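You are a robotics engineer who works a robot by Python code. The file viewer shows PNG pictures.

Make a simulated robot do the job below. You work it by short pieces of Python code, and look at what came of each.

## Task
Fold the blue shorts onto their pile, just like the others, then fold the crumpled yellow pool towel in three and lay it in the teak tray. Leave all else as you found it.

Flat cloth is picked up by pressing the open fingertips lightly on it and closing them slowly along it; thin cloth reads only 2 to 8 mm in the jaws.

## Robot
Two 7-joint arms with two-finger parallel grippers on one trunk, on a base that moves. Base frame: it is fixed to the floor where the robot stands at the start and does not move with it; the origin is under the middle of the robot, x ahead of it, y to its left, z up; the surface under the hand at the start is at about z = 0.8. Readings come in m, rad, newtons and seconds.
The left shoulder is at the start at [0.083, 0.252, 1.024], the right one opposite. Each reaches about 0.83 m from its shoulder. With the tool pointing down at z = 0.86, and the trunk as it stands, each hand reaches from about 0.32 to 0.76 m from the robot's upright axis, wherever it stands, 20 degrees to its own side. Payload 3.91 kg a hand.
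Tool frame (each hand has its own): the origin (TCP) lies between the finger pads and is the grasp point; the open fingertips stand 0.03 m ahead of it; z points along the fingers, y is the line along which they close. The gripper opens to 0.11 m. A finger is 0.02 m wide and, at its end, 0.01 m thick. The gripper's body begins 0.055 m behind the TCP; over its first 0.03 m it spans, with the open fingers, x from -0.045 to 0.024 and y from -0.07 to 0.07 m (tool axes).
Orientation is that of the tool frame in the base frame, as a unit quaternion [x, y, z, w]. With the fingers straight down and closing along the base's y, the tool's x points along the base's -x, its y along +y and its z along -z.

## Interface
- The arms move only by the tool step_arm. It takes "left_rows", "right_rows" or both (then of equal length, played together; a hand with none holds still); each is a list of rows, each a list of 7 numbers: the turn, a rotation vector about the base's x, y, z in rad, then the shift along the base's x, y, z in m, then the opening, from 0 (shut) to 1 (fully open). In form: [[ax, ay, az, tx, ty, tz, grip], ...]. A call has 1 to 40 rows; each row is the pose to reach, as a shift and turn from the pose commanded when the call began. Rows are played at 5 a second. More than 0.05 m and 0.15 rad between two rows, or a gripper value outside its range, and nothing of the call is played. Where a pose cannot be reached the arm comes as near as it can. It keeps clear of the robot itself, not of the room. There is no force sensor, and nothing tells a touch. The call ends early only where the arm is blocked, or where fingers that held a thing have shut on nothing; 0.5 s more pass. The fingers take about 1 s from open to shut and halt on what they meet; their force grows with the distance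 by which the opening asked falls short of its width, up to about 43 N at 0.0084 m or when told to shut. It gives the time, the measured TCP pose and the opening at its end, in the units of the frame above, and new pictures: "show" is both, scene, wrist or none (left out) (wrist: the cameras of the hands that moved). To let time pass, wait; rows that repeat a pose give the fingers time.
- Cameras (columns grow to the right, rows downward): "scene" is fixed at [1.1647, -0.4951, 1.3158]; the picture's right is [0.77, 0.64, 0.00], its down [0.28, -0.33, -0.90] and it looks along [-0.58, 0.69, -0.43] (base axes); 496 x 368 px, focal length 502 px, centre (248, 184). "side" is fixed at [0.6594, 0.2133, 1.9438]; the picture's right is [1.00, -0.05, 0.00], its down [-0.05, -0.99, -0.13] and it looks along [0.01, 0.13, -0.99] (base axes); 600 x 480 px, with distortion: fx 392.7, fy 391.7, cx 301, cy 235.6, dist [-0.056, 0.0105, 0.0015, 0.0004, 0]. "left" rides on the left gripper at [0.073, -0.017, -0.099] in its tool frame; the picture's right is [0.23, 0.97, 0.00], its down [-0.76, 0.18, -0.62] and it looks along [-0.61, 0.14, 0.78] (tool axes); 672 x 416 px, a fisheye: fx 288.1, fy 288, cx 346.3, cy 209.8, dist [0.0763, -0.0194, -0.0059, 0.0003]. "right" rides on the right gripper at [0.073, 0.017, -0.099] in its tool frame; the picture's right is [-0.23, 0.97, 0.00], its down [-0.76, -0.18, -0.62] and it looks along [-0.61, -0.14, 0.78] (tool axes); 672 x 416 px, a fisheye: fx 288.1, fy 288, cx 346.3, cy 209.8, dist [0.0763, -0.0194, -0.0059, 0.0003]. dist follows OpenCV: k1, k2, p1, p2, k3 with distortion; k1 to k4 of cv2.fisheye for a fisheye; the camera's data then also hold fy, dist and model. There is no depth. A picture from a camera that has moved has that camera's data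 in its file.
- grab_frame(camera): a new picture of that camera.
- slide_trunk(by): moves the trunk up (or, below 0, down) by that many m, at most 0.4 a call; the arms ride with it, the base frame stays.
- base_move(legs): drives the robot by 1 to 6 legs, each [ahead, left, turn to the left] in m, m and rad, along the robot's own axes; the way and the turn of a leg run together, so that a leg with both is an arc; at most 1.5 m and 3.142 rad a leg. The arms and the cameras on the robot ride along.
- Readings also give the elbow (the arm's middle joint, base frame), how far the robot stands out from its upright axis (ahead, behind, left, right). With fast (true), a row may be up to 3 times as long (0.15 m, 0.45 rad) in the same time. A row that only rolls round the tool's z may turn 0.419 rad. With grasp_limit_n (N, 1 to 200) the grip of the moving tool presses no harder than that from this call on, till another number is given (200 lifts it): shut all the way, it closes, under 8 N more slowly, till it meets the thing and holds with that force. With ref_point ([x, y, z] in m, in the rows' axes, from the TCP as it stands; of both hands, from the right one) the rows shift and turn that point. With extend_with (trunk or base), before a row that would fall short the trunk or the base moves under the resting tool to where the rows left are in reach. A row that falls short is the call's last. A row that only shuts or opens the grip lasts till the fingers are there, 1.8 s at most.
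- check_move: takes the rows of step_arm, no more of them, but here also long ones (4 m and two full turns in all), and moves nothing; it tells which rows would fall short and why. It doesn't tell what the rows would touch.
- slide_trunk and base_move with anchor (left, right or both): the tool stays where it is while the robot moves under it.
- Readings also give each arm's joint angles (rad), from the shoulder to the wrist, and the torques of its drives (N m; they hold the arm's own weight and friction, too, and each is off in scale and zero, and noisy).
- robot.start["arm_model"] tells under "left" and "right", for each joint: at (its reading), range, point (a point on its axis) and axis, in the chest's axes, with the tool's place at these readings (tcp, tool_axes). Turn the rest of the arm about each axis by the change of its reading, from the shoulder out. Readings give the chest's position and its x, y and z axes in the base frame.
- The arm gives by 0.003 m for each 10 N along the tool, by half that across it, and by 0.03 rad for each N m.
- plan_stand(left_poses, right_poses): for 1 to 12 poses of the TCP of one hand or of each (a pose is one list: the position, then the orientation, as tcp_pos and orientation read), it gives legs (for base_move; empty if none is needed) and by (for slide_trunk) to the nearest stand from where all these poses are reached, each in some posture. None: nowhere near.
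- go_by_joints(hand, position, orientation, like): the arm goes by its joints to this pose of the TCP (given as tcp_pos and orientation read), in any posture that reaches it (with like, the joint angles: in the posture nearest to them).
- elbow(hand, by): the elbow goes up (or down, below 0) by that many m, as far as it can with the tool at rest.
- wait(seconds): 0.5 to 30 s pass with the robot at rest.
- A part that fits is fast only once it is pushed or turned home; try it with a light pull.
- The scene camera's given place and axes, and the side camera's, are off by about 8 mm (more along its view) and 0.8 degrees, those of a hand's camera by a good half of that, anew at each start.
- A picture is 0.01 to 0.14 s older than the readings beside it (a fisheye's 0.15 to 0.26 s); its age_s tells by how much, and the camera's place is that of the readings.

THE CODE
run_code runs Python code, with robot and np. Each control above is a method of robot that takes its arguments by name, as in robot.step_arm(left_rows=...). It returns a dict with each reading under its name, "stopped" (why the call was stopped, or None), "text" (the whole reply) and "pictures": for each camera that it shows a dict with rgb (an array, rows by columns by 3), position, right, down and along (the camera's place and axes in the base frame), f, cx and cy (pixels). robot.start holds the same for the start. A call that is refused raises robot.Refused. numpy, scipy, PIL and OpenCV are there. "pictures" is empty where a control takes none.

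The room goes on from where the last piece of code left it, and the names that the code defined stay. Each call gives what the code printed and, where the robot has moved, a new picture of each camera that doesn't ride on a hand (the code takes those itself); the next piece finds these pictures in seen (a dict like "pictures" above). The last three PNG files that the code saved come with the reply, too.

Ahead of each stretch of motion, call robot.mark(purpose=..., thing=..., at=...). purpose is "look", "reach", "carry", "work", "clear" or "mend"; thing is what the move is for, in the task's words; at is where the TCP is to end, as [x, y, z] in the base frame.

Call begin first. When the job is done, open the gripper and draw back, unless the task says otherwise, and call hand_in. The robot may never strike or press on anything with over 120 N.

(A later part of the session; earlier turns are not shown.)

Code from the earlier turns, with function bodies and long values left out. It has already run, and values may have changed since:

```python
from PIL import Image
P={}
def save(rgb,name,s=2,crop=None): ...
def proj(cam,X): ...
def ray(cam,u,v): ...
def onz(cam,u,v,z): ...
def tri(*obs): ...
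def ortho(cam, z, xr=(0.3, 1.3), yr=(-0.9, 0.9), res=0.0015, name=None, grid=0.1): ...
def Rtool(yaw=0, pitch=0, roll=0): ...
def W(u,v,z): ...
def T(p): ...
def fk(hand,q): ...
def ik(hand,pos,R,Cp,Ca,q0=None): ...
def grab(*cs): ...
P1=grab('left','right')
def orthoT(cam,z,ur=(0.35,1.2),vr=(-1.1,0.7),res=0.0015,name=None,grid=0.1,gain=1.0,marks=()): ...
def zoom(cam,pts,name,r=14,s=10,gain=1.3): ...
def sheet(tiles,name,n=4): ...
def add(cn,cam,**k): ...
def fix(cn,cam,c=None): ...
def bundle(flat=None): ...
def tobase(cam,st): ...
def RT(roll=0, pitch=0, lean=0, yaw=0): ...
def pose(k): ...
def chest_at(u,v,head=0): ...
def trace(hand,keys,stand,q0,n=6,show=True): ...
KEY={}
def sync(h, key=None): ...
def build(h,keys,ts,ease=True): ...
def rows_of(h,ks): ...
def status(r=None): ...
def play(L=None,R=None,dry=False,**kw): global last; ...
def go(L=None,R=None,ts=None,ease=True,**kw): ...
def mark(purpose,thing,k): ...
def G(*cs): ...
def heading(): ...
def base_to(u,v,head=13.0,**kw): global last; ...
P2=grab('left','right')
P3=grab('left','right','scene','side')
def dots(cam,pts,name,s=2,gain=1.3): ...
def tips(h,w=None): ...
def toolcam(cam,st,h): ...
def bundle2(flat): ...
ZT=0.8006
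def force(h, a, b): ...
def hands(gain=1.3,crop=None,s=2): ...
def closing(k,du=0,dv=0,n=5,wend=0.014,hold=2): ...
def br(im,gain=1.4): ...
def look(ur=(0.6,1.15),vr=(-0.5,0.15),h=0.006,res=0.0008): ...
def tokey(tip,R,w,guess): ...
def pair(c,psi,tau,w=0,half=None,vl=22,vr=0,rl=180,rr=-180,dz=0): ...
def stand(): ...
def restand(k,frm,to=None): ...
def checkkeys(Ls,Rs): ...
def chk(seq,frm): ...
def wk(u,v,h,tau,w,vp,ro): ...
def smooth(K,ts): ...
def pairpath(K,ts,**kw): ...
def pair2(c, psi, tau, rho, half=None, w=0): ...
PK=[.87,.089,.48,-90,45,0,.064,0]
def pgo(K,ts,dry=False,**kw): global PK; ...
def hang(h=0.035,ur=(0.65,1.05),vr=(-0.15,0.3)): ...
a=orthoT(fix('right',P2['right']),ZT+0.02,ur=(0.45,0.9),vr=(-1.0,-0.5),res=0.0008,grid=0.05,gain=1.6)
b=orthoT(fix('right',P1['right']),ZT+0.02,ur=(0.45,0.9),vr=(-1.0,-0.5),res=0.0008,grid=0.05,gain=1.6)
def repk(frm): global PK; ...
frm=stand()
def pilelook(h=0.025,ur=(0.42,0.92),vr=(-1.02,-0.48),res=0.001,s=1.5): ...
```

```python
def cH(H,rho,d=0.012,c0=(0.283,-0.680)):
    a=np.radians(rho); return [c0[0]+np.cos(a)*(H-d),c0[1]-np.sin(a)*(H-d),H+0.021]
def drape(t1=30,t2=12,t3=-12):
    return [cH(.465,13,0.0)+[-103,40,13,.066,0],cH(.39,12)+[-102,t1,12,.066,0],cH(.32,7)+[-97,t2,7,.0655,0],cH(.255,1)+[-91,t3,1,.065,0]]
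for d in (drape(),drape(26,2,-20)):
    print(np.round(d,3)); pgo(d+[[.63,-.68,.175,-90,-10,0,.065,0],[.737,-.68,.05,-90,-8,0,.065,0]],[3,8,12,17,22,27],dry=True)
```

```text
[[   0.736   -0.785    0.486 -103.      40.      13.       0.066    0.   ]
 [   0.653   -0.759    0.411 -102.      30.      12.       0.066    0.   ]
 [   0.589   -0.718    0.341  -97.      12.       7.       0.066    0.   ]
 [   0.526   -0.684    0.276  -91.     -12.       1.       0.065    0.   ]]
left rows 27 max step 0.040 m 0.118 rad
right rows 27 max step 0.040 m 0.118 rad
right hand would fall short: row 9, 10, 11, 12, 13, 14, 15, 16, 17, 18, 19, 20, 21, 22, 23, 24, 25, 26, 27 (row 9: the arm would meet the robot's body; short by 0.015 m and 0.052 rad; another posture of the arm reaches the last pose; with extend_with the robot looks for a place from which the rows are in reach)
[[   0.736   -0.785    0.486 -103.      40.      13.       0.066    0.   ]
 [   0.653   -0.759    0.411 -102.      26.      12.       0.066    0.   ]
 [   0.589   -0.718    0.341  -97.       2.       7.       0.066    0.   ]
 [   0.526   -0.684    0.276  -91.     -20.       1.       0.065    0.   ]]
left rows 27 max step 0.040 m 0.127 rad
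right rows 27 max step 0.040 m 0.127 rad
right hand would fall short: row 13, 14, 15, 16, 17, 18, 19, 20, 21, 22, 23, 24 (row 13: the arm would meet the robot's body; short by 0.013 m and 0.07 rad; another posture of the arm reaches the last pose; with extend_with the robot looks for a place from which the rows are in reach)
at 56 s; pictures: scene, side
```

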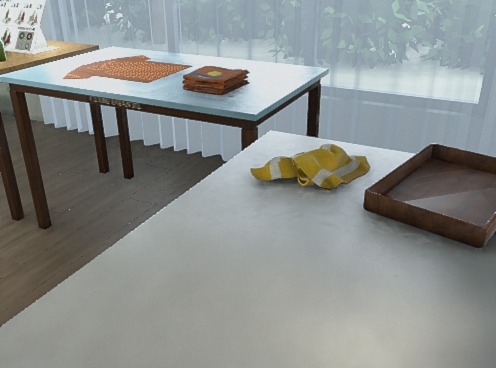

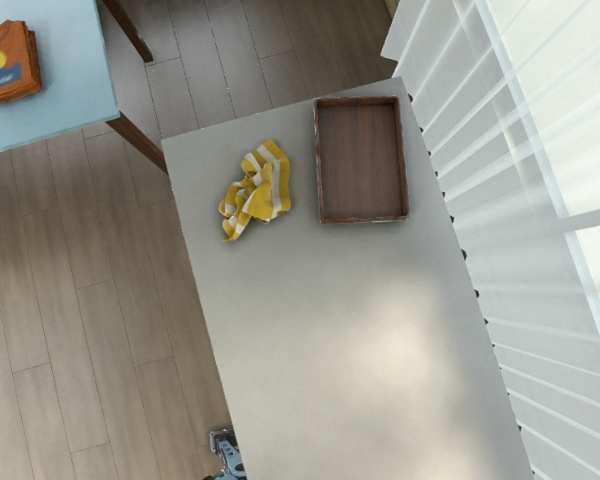

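```python
mark('carry','blue shorts',KEY['right'])
last=robot.slide_trunk(by=0.18,anchor='both'); print(last['text'])
for h in('left','right'): sync(h)
print(KEY)
repk(stand()); print(np.round(PK,3))
for d in (drape(),drape(26,10,0)):
    pgo(d+[[.63,-.68,.175,-90,-5,0,.065,0],[.737,-.68,.05,-90,-8,0,.065,0]],[3,8,12,17,22,27],dry=True)
g=pilelook()
```

```text
time: 59.8
left_tcp_pos: [0.886, -0.5333, 1.3552]
left_orientation: [-0.583, 0.733, -0.292, 0.191]
left_grip_width: 0.0057
left_joint angles: [2.217, 0.339, -1.141, 1.384, -1.841, 1.623, -0.778]
left_joint torques: [15.31, -0.07, 8.55, -0.99, -0.55, -0.55, -0.13]
left_elbow: [0.646, -0.2691, 1.3269]
right_tcp_pos: [0.8851, -0.6727, 1.3249]
right_orientation: [-0.629, 0.684, -0.176, 0.325]
right_grip_width: 0.0099
right_joint angles: [2.388, 0.414, -1.501, 1.51, -1.71, 1.379, 2.805]
right_joint torques: [17.75, 0.09, 8.41, -3.13, -0.84, -0.61, 0.31]
right_elbow: [0.6221, -0.9638, 1.364]
trunk travel left (down, up): [-0.466, 0.048]
robot x, y, heading: [0.3091, -0.6086, 0.002]
stands out: [0.61, 0.28, 0.41, 0.42]
chest position: [0.3263, -0.6061, 1.2164]
chest axes: [[0.9509, 0.0016, -0.3096], [-0.0017, 1.0, -0.0001], [0.3096, 0.0006, 0.9509]]
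{'left': array([  0.7601,  -0.7291,   0.5319,  70.6035,  36.4699, -19.8797,
         0.    ,   0.    ]), 'right': array([   0.7317,   -0.8541,    0.5025, -288.1152,   43.3732,    0.7995,
          0.    ,    0.    ])}
[   0.746   -0.792    0.517 -102.647   42.      13.       0.066    0.   ]
left rows 27 max step 0.040 m 0.118 rad
right rows 27 max step 0.040 m 0.118 rad
right hand would fall short: row 26, 27 (row 26: the arm is stretched; short by 0.005 m and 0.0 rad; the last pose is in reach with the trunk moved by -0.05 m; with extend_with the robot looks for a place from which the rows are in reach)
left rows 27 max step 0.040 m 0.088 rad
right rows 27 max step 0.040 m 0.088 rad
right hand would fall short: row 26, 27 (row 26: the arm is stretched; short by 0.007 m and 0.0 rad; the last pose is in reach with the trunk moved by -0.05 m; with extend_with the robot looks for a place from which the rows are in reach)
at 60 s; pictures: scene, side, o1.png, left.png, right.png
```

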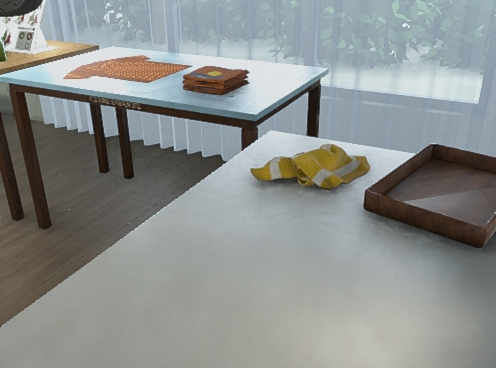

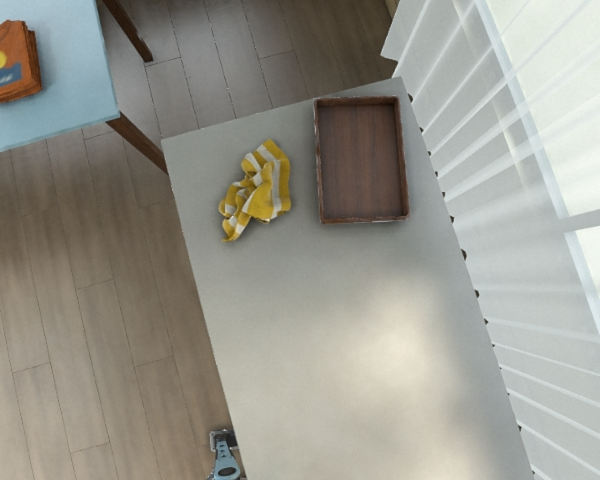

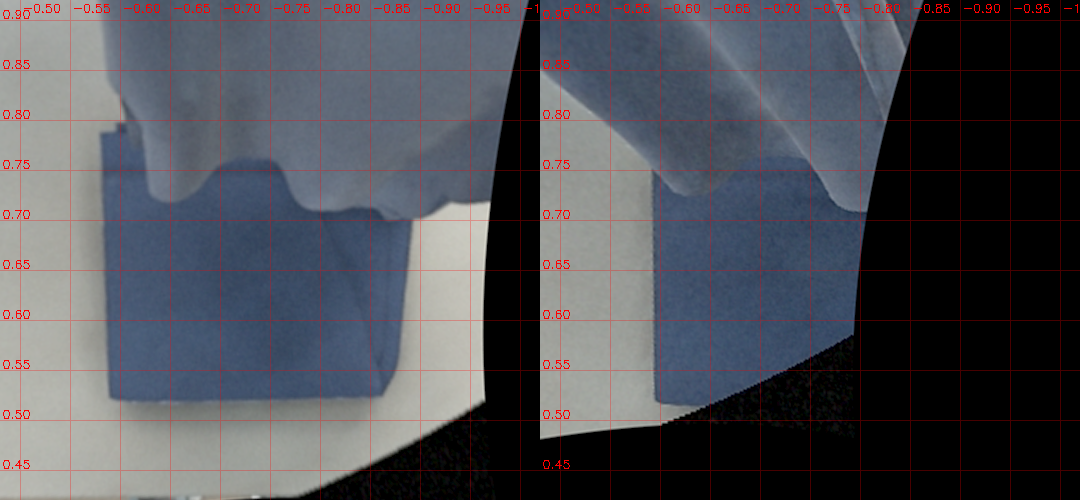

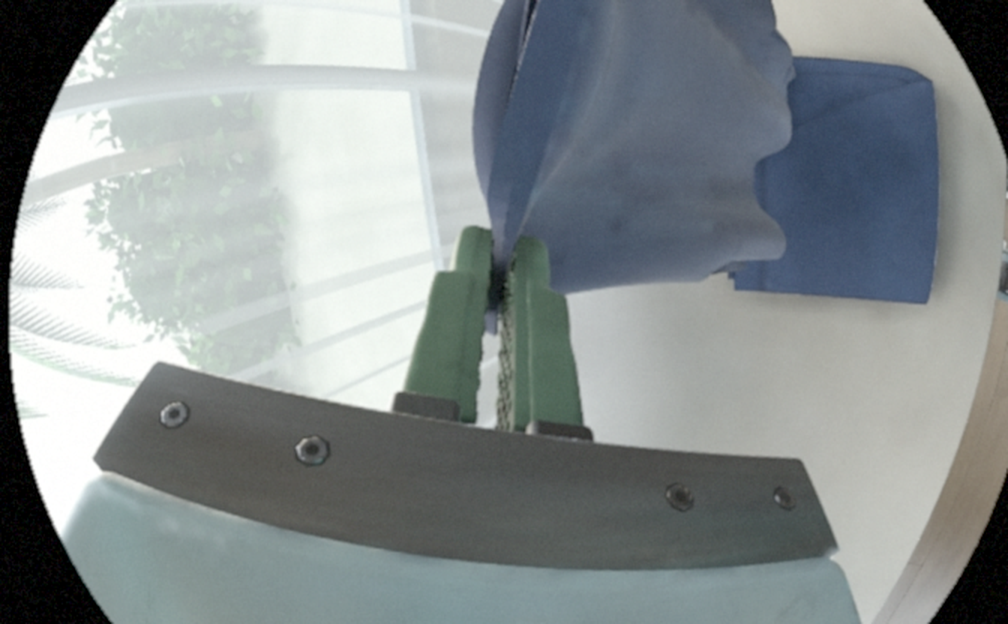

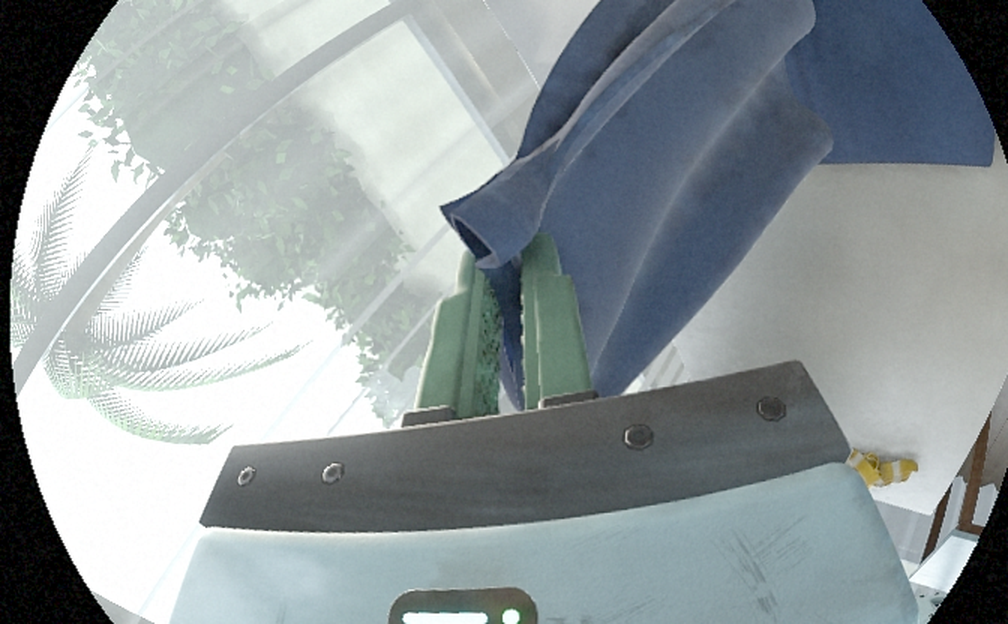

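```python
d=drape(26,8,-8)
mark('carry','blue shorts',pair2(d[-1][:3],*d[-1][3:7])[1])
r=pgo(d,[3,9,14,19])
g=pilelook()
```

```text
left rows 19 max step 0.025 m 0.079 rad
right rows 19 max step 0.020 m 0.079 rad
every row is in reach
left tip [ 0.5258 -0.6195  0.2795] w 0.0054 dR 0.008 dp [-1.5 -0.3  2.4] q [ 1.72  0.85 -1.13  2.26 -1.34  1.51  0.08] tq [10.69, 0.79, 7.47, -0.72, 0.11, -0.35, -0.03]
right tip [ 0.5233 -0.7493  0.2771] w 0.0099 dR 0.006 dp [-1.6 -0.2  2.2] q [ 2.11  0.27 -1.57  1.79 -1.21  1.6   2.89] tq [15.55, 0.93, 8.39, -1.64, -0.15, -0.28, 0.35]
t 64.7 stopped None base [ 0.1643 -0.6625] chest [ 0.1806 -0.6638  1.2177] trunk [-0.466, 0.048]
at 65 s; pictures: scene, side, o1.png, left.png, right.png
```

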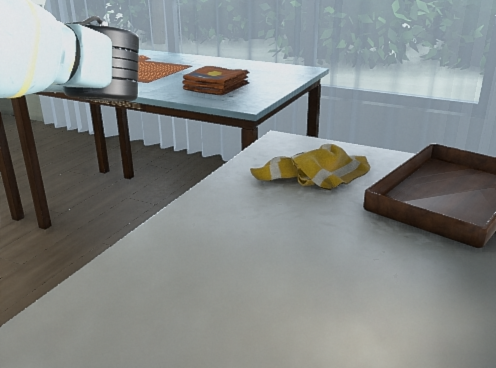

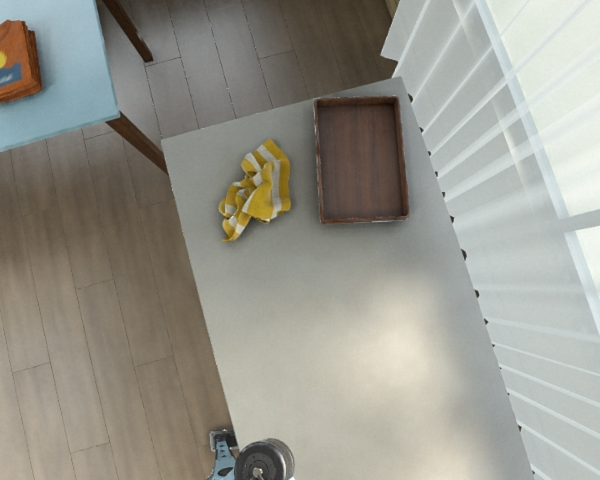

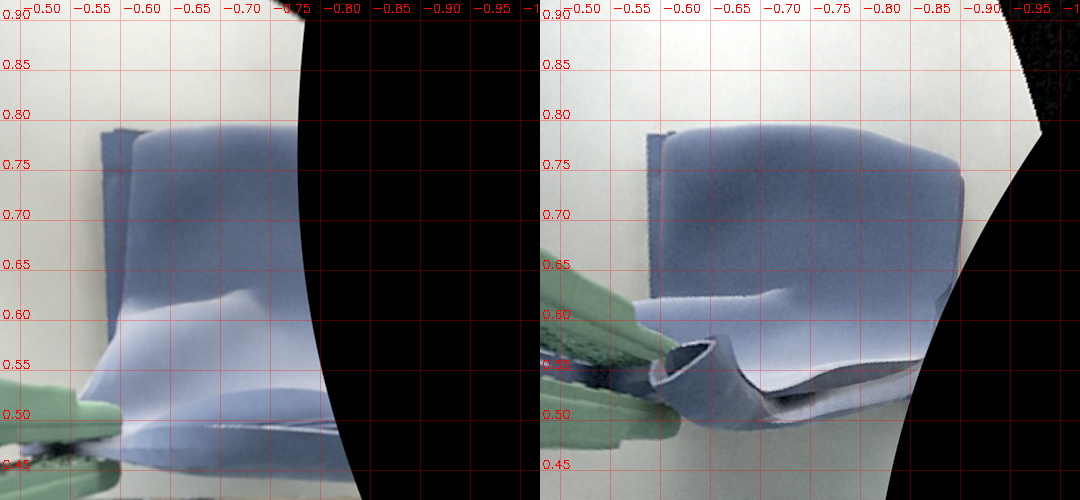

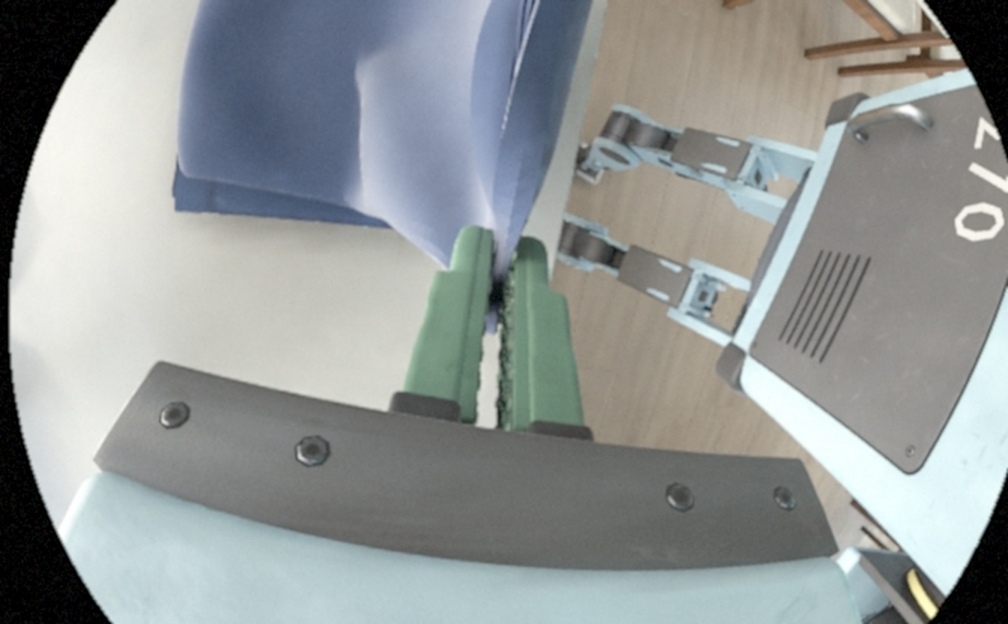

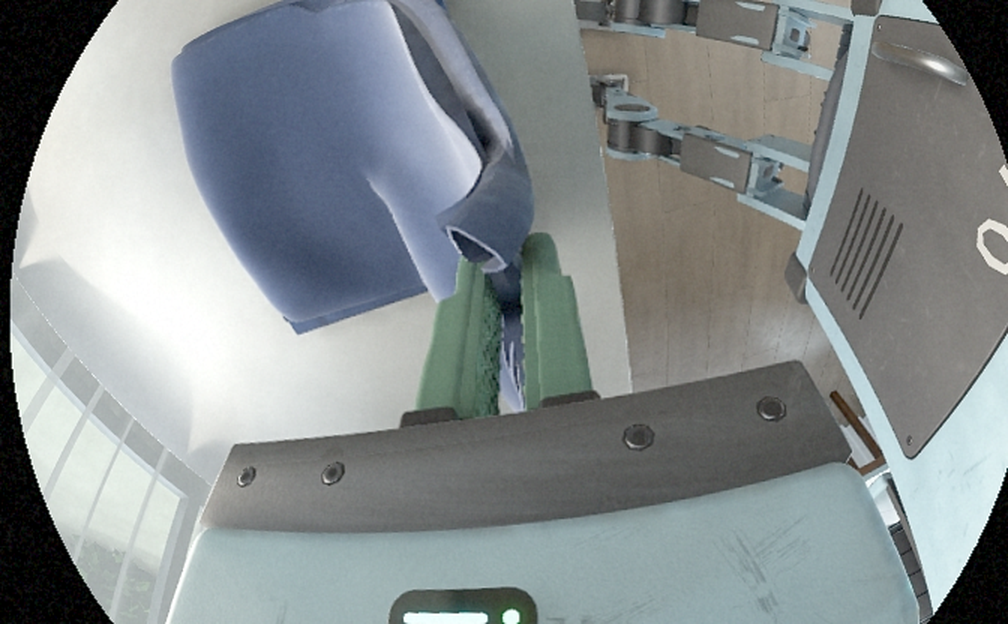

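```python
save(br(g['right']['rgb'],1.3),'right.png',4.5,(100,0,350,240))
save(br(g['left']['rgb'],1.3),'left.png',5,(100,0,350,190))
for a,b in[((122,115),(188,208)),((116.5,140),(199,222)),((239,48),(246,118))]:
    p,e=tri((g['left'],*a),(g['right'],*b)); print(T(p),e)
```

```text
[ 0.7882 -0.6158  0.8175] [0.0027, 0.0027]
[ 0.7943 -0.5785  0.8117] [0.001, 0.001]
[ 0.6309 -0.7218  0.8145] [0.0016, 0.0016]
at 65 s; pictures: right.png, left.png
```

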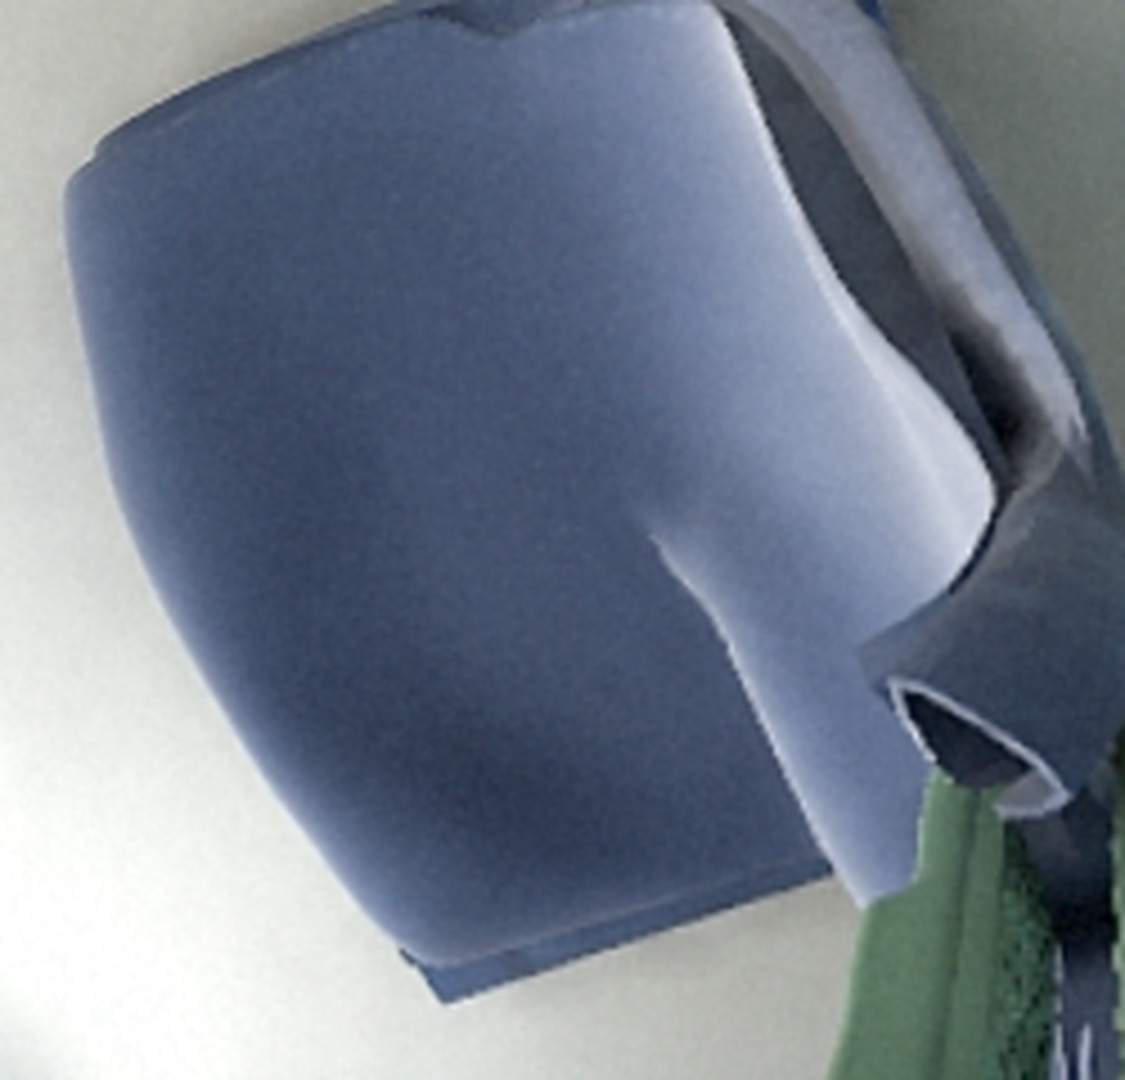

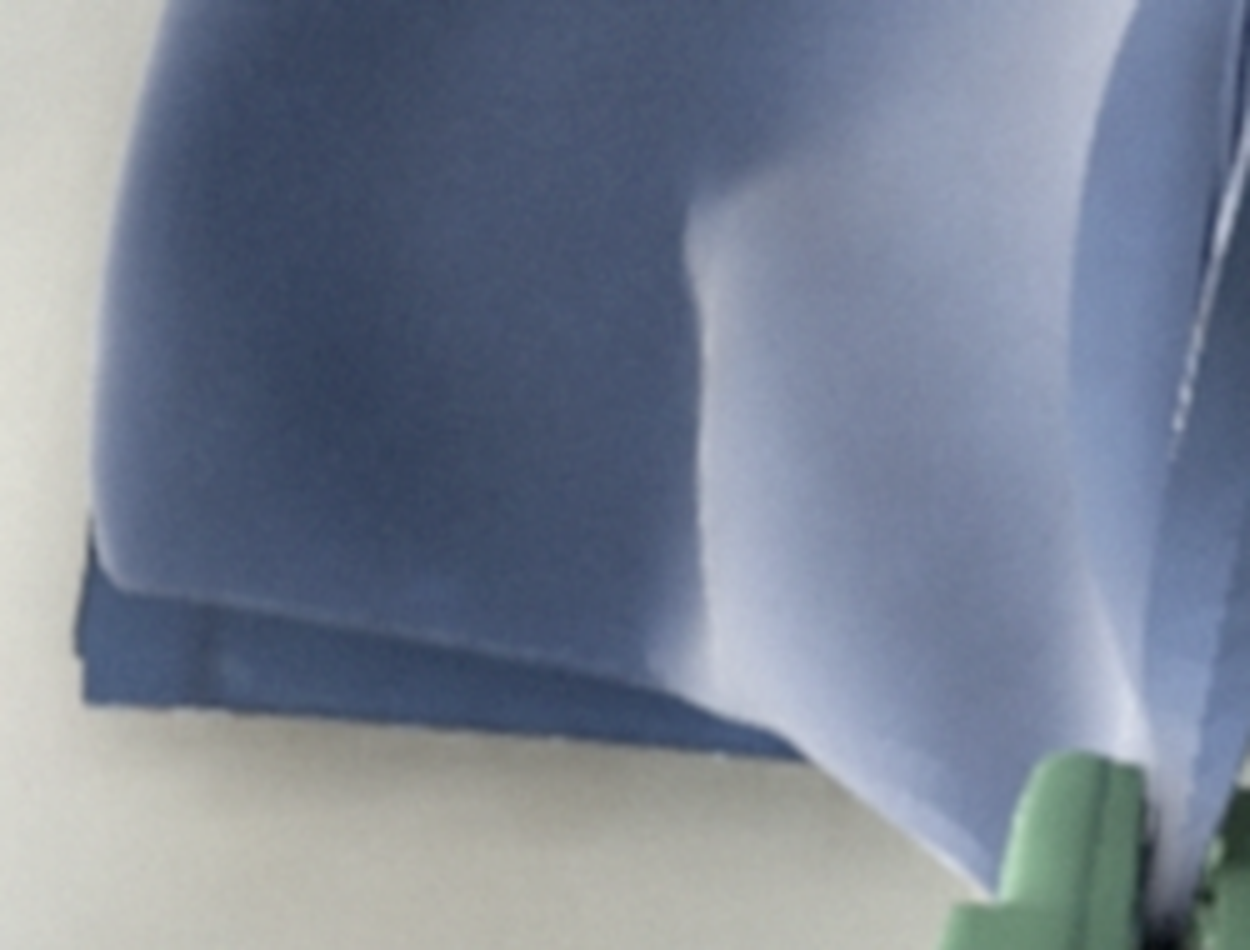

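```python
K=[[.535,-.688,.335,-92,-8,2,.065,0],[.565,-.695,.375,-93,-8,3,.065,0]]
mark('mend','blue shorts',pair2(K[-1][:3],*K[-1][3:7])[1])
r=pgo(K,[4,7])
if r: g=pilelook()
```

```text
left rows 7 max step 0.021 m 0.010 rad
right rows 7 max step 0.020 m 0.010 rad
every row is in reach
left tip [ 0.5676 -0.6301  0.3805] w 0.0054 dR 0.005 dp [-0.8  0.1  2.1] q [ 1.93  0.7  -1.06  1.95 -1.16  1.73  0.  ] tq [12.39, -0.17, 8.05, -1.07, 0.21, -0.41, 0.09]
right tip [ 0.5602 -0.7599  0.3735] w 0.0099 dR 0.008 dp [-1.7 -0.1  1.9] q [ 2.33  0.24 -1.6   1.54 -1.    1.67  2.72] tq [16.32, 2.32, 8.3, -2.7, -0.04, -0.15, 0.39]
t 67.0 stopped None base [ 0.1643 -0.6625] chest [ 0.1809 -0.6637  1.2167] trunk [-0.466, 0.048]
at 67 s; pictures: scene, side, o1.png, left.png, right.png
```

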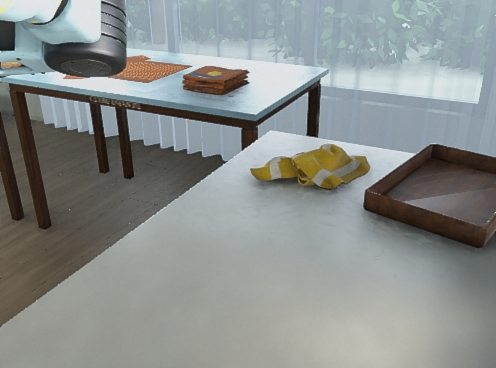

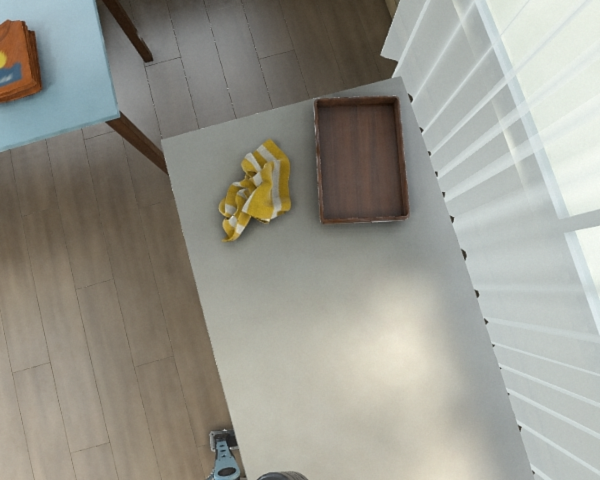

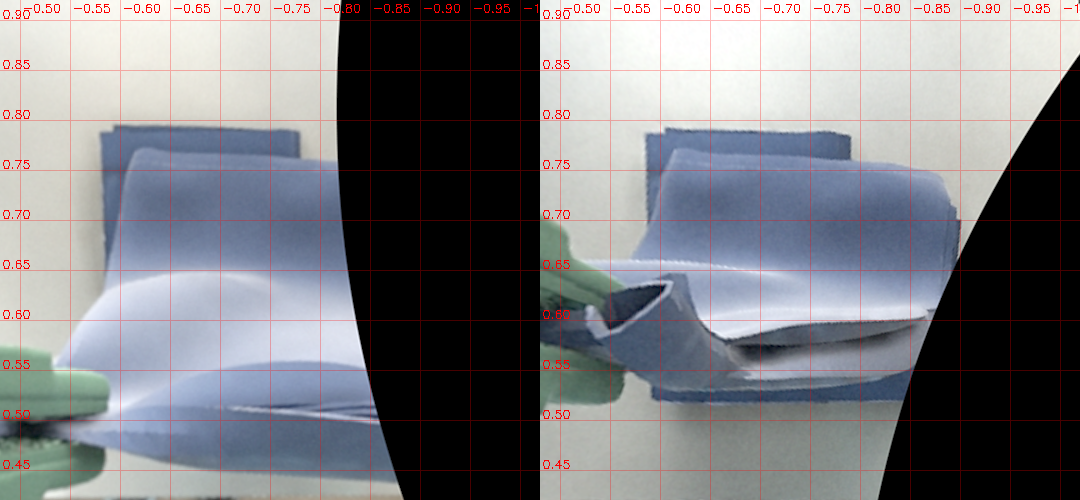

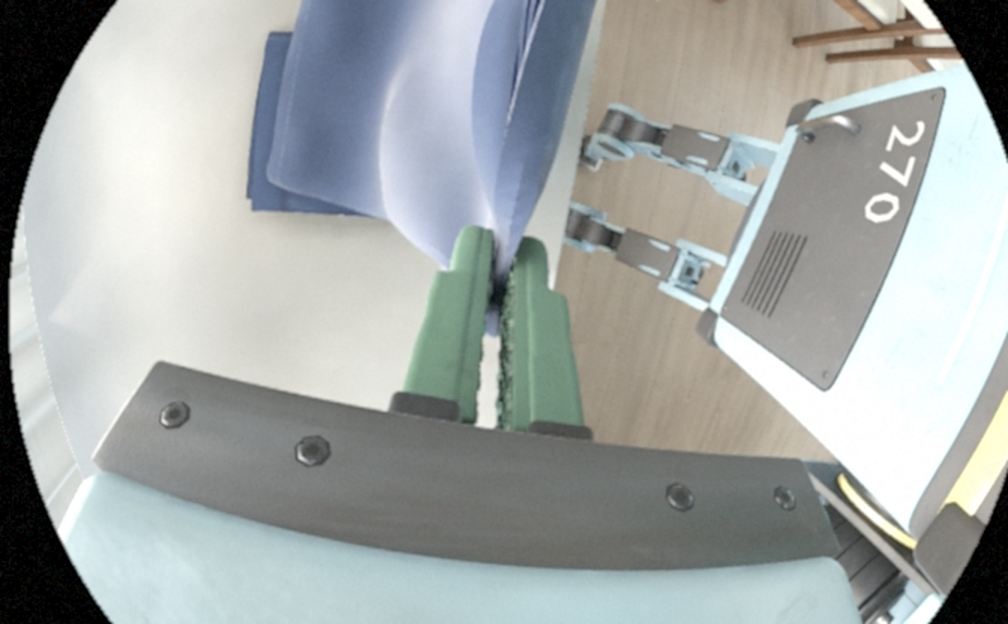

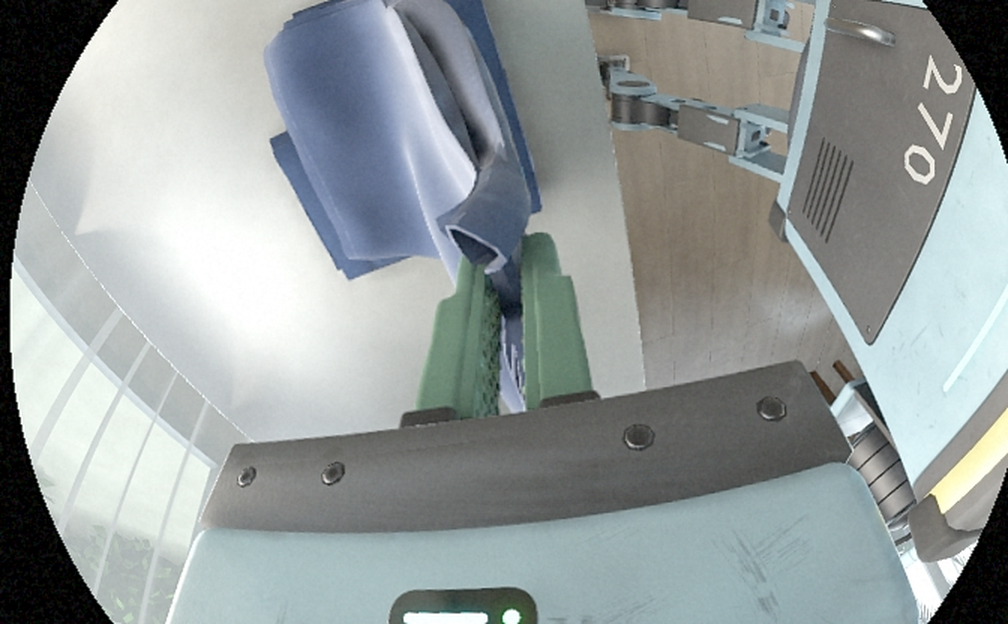

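```python
K=[[.495,-.69,.355,-92,-10,2,.065,0]]
mark('mend','blue shorts',pair2(K[-1][:3],*K[-1][3:7])[1])
r=pgo(K,[6])
if r:
    g=pilelook(); save(br(g['right']['rgb'],1.3),'right.png',4.5,(130,0,380,240))
```

```text
left rows 6 max step 0.016 m 0.009 rad
right rows 6 max step 0.015 m 0.009 rad
every row is in reach
left tip [ 0.4964 -0.6248  0.3596] w 0.0054 dR 0.004 dp [-0.9  0.3  2.4] q [ 1.89  0.76 -1.03  2.21 -1.11  1.62  0.21] tq [11.16, 0.4, 7.72, -3.1, 0.32, -0.24, -0.05]
right tip [ 0.4915 -0.7549  0.3547] w 0.0099 dR 0.005 dp [-1.4 -0.   1.9] q [ 2.34  0.31 -1.58  1.81 -0.95  1.6   2.88] tq [15.21, 1.6, 8.1, -3.21, 0.11, -0.01, 0.37]
t 68.8 stopped None base [ 0.1643 -0.6625] chest [ 0.1809 -0.6637  1.2167] trunk [-0.466, 0.048]
at 69 s; pictures: scene, side, o1.png, left.png, right.png
```

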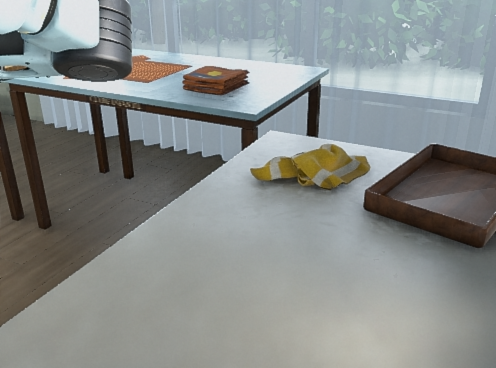

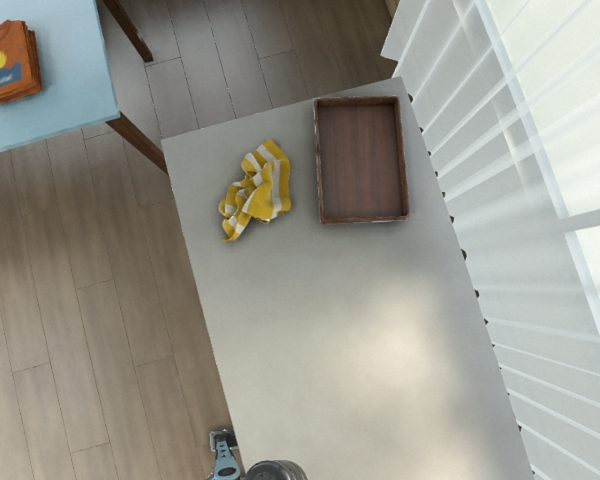

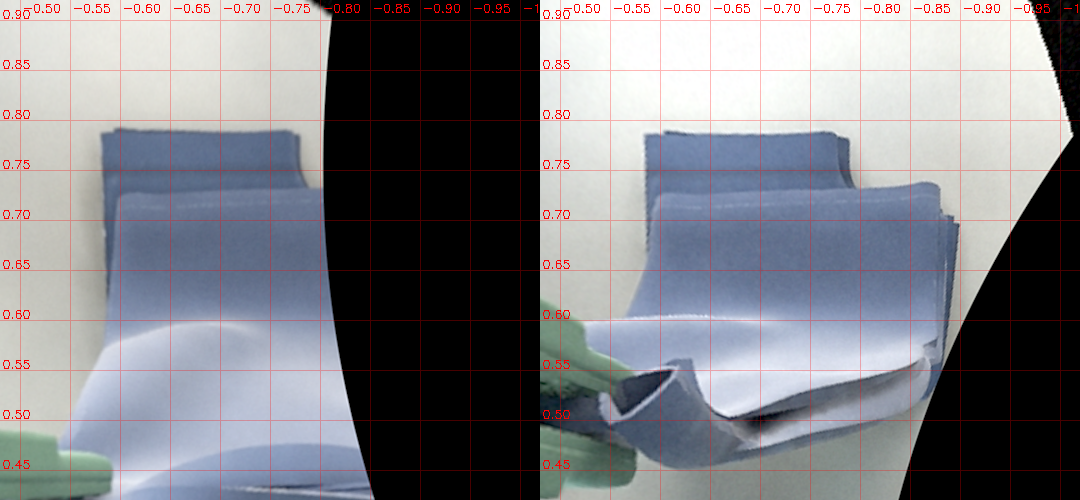

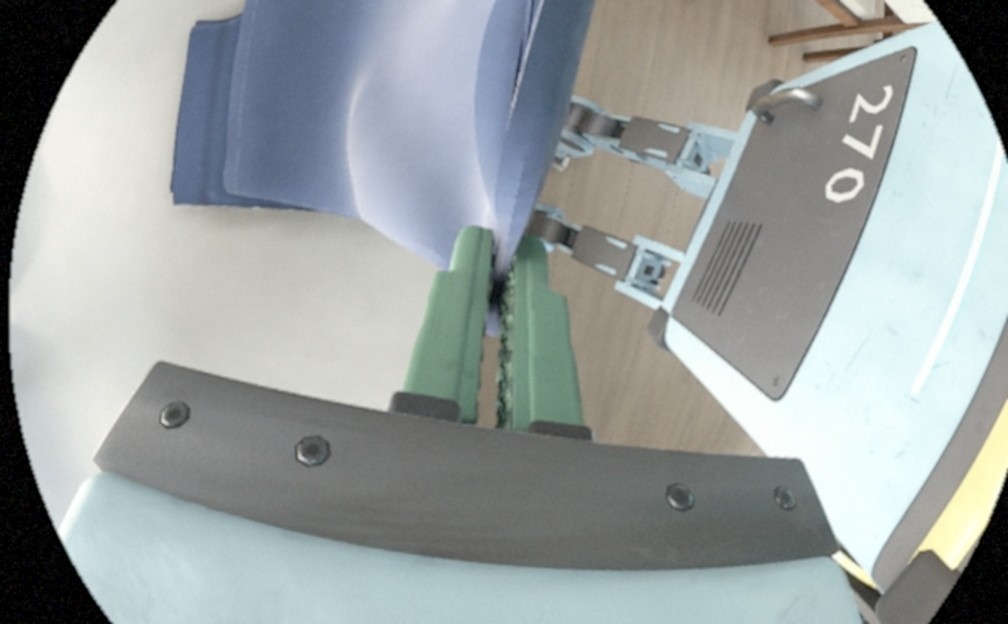

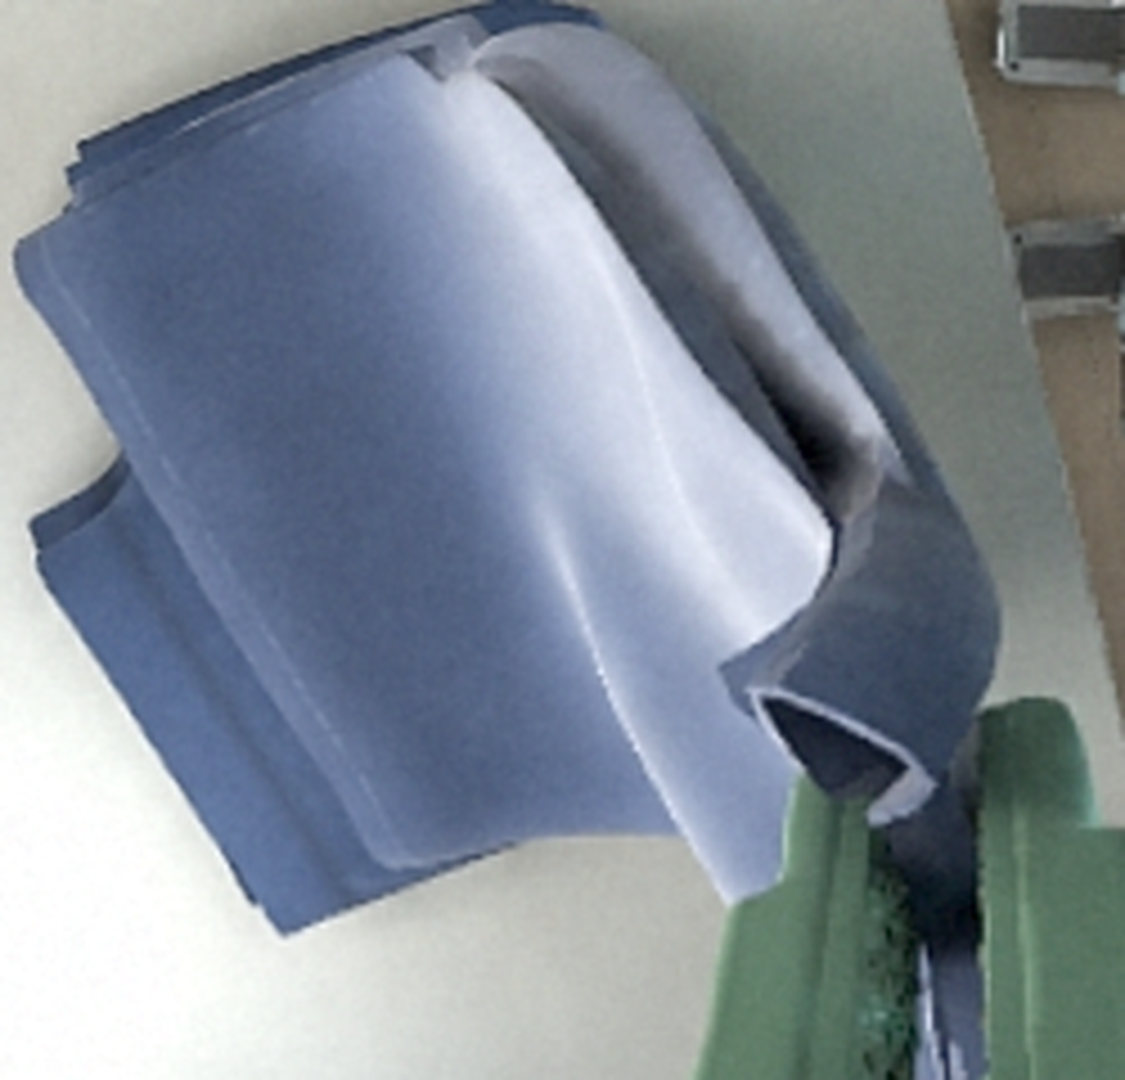

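```python
K=[[.497,-.685,.295,-91,-10,1,.065,0],[.555,-.682,.238,-90,-12,0,.065,0],[.648,-.680,.150,-90,-10,0,.065,0],[.722,-.680,.052,-90,0,0,.065,0]]
mark('work','blue shorts',pair2(K[-1][:3],*K[-1][3:7])[1])
r=pgo(K,[4,9,15,21])
if r: g=pilelook(h=0.03)
```

```text
left rows 21 max step 0.024 m 0.038 rad
right rows 21 max step 0.024 m 0.038 rad
every row is in reach
left tip [ 0.7207 -0.615   0.0541] w 0.0057 dR 0.006 dp [-1.2  0.1  2.1] q [ 1.39  0.71 -1.28  1.54 -1.72  1.19 -0.61] tq [13.98, 3.48, 9.01, 3.87, -0.25, -0.35, -0.02]
right tip [ 0.7207 -0.7454  0.0548] w 0.0099 dR 0.007 dp [-1.4 -0.6  2.8] q [ 1.77 -0.15 -1.91  0.77 -1.42  1.26  2.26] tq [19.14, -1.12, 5.48, -1.15, -0.22, -0.3, 0.36]
t 73.6 stopped None base [ 0.1643 -0.6625] chest [ 0.181  -0.6639  1.2162] trunk [-0.466, 0.048]
at 74 s; pictures: scene, side, o1.png, left.png, right.png
```

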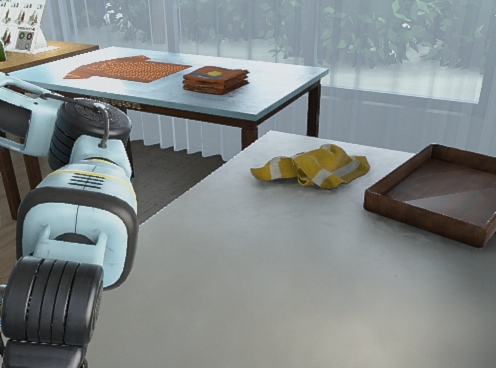

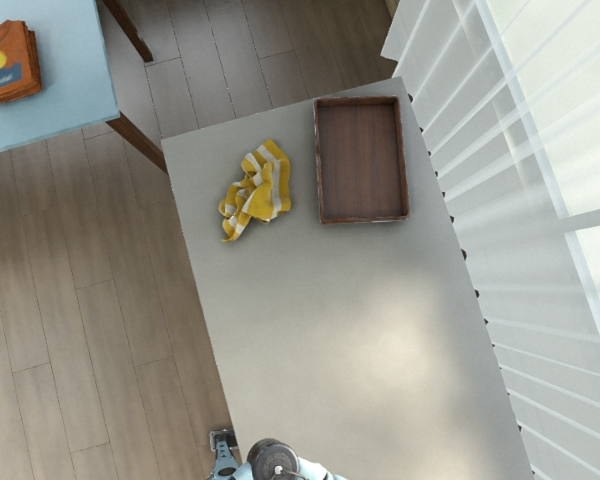

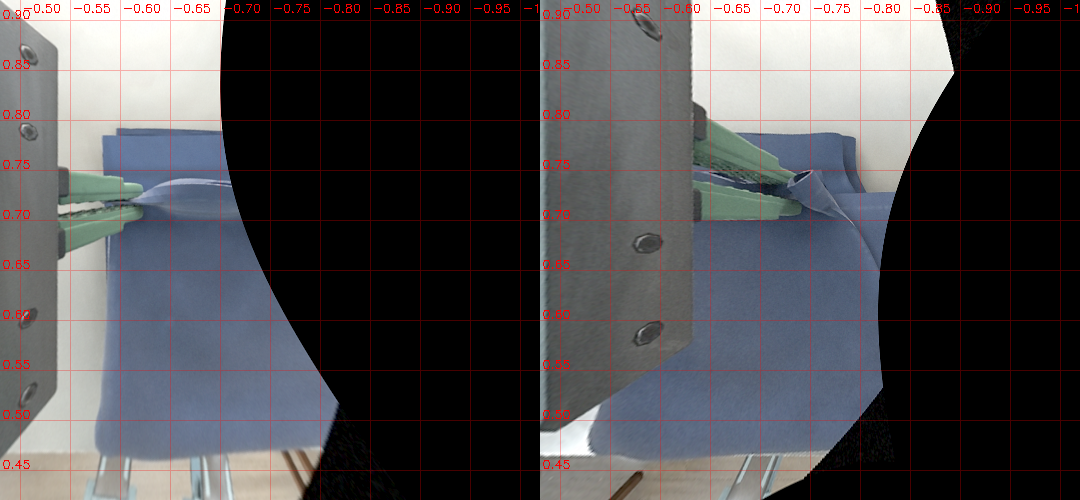

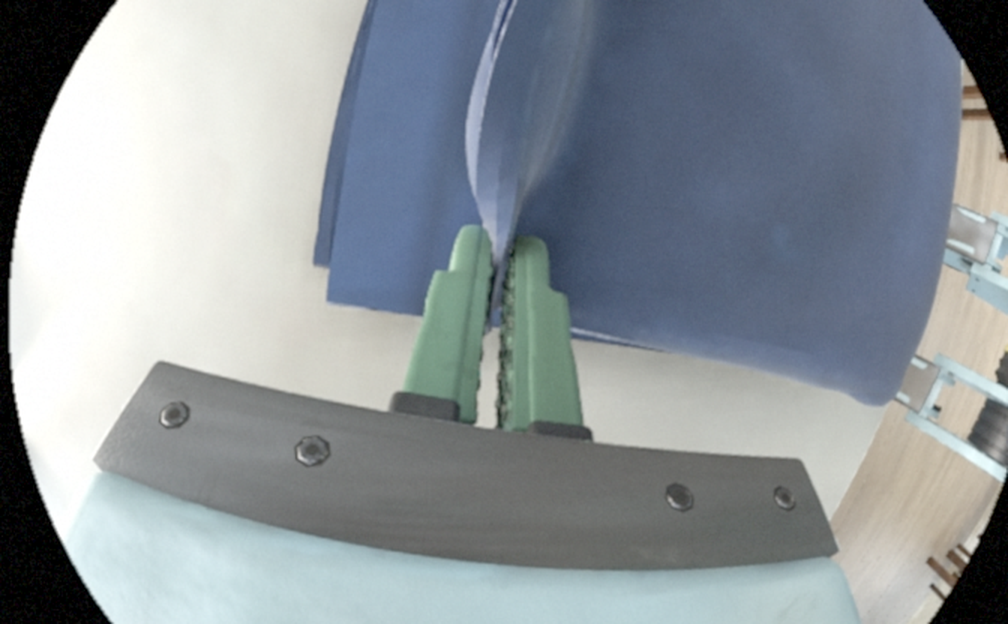

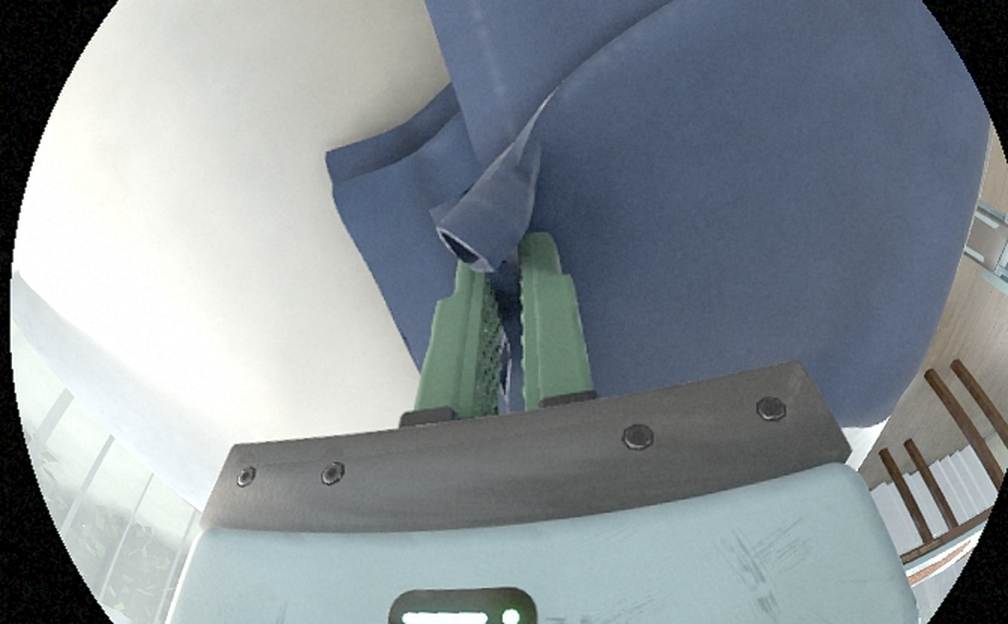

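```python
mark('clear','blue shorts',pair2([.70,-.68,.17],-90,8,0,.085)[1])
K=[[.729,-.680,.043,-90,2,0,.065,0],[.741,-.680,.044,-90,6,0,.065,.036],[.757,-.680,.050,-90,10,0,.065,.066],[.752,-.68,.10,-90,10,0,.07,.07],[.70,-.68,.18,-90,4,0,.085,.07]]
ks=smooth([PK]+K,[2,4,6,9,13]); ks[:2,7]=0
ps=[pair2(k[:3],k[3],k[4],k[5],k[6],k[7]) for k in ks]; Ls,Rs=np.array([p[0] for p in ps]),np.array([p[1] for p in ps])
c=play(Ls,Rs,dry=True)
if 'every row' in c['text']:
    r=play(Ls,Rs); PK=list(ks[-1]); g=pilelook(h=0.033)
```

```text
left rows 13 max step 0.029 m 0.044 rad
right rows 13 max step 0.029 m 0.044 rad
every row is in reach
left tip [ 0.6993 -0.5946  0.182 ] w 0.0699 dR 0.002 dp [-0.7  0.3  2. ] q [ 1.56  0.85 -1.21  1.83 -1.66  1.35 -0.44] tq [13.07, 1.59, 9.05, 2.18, 0.16, -0.26, -0.02]
right tip [ 0.6982 -0.7649  0.1818] w 0.0696 dR 0.006 dp [-1.9 -0.1  1.8] q [ 2.05  0.06 -1.87  1.22 -1.37  1.32  2.46] tq [18.67, 0.6, 7.78, -2.19, -0.27, -0.14, 0.27]
t 76.7 stopped None base [ 0.1643 -0.6625] chest [ 0.1807 -0.6637  1.2166] trunk [-0.466, 0.048]
at 77 s; pictures: scene, side, o1.png, left.png, right.png
```

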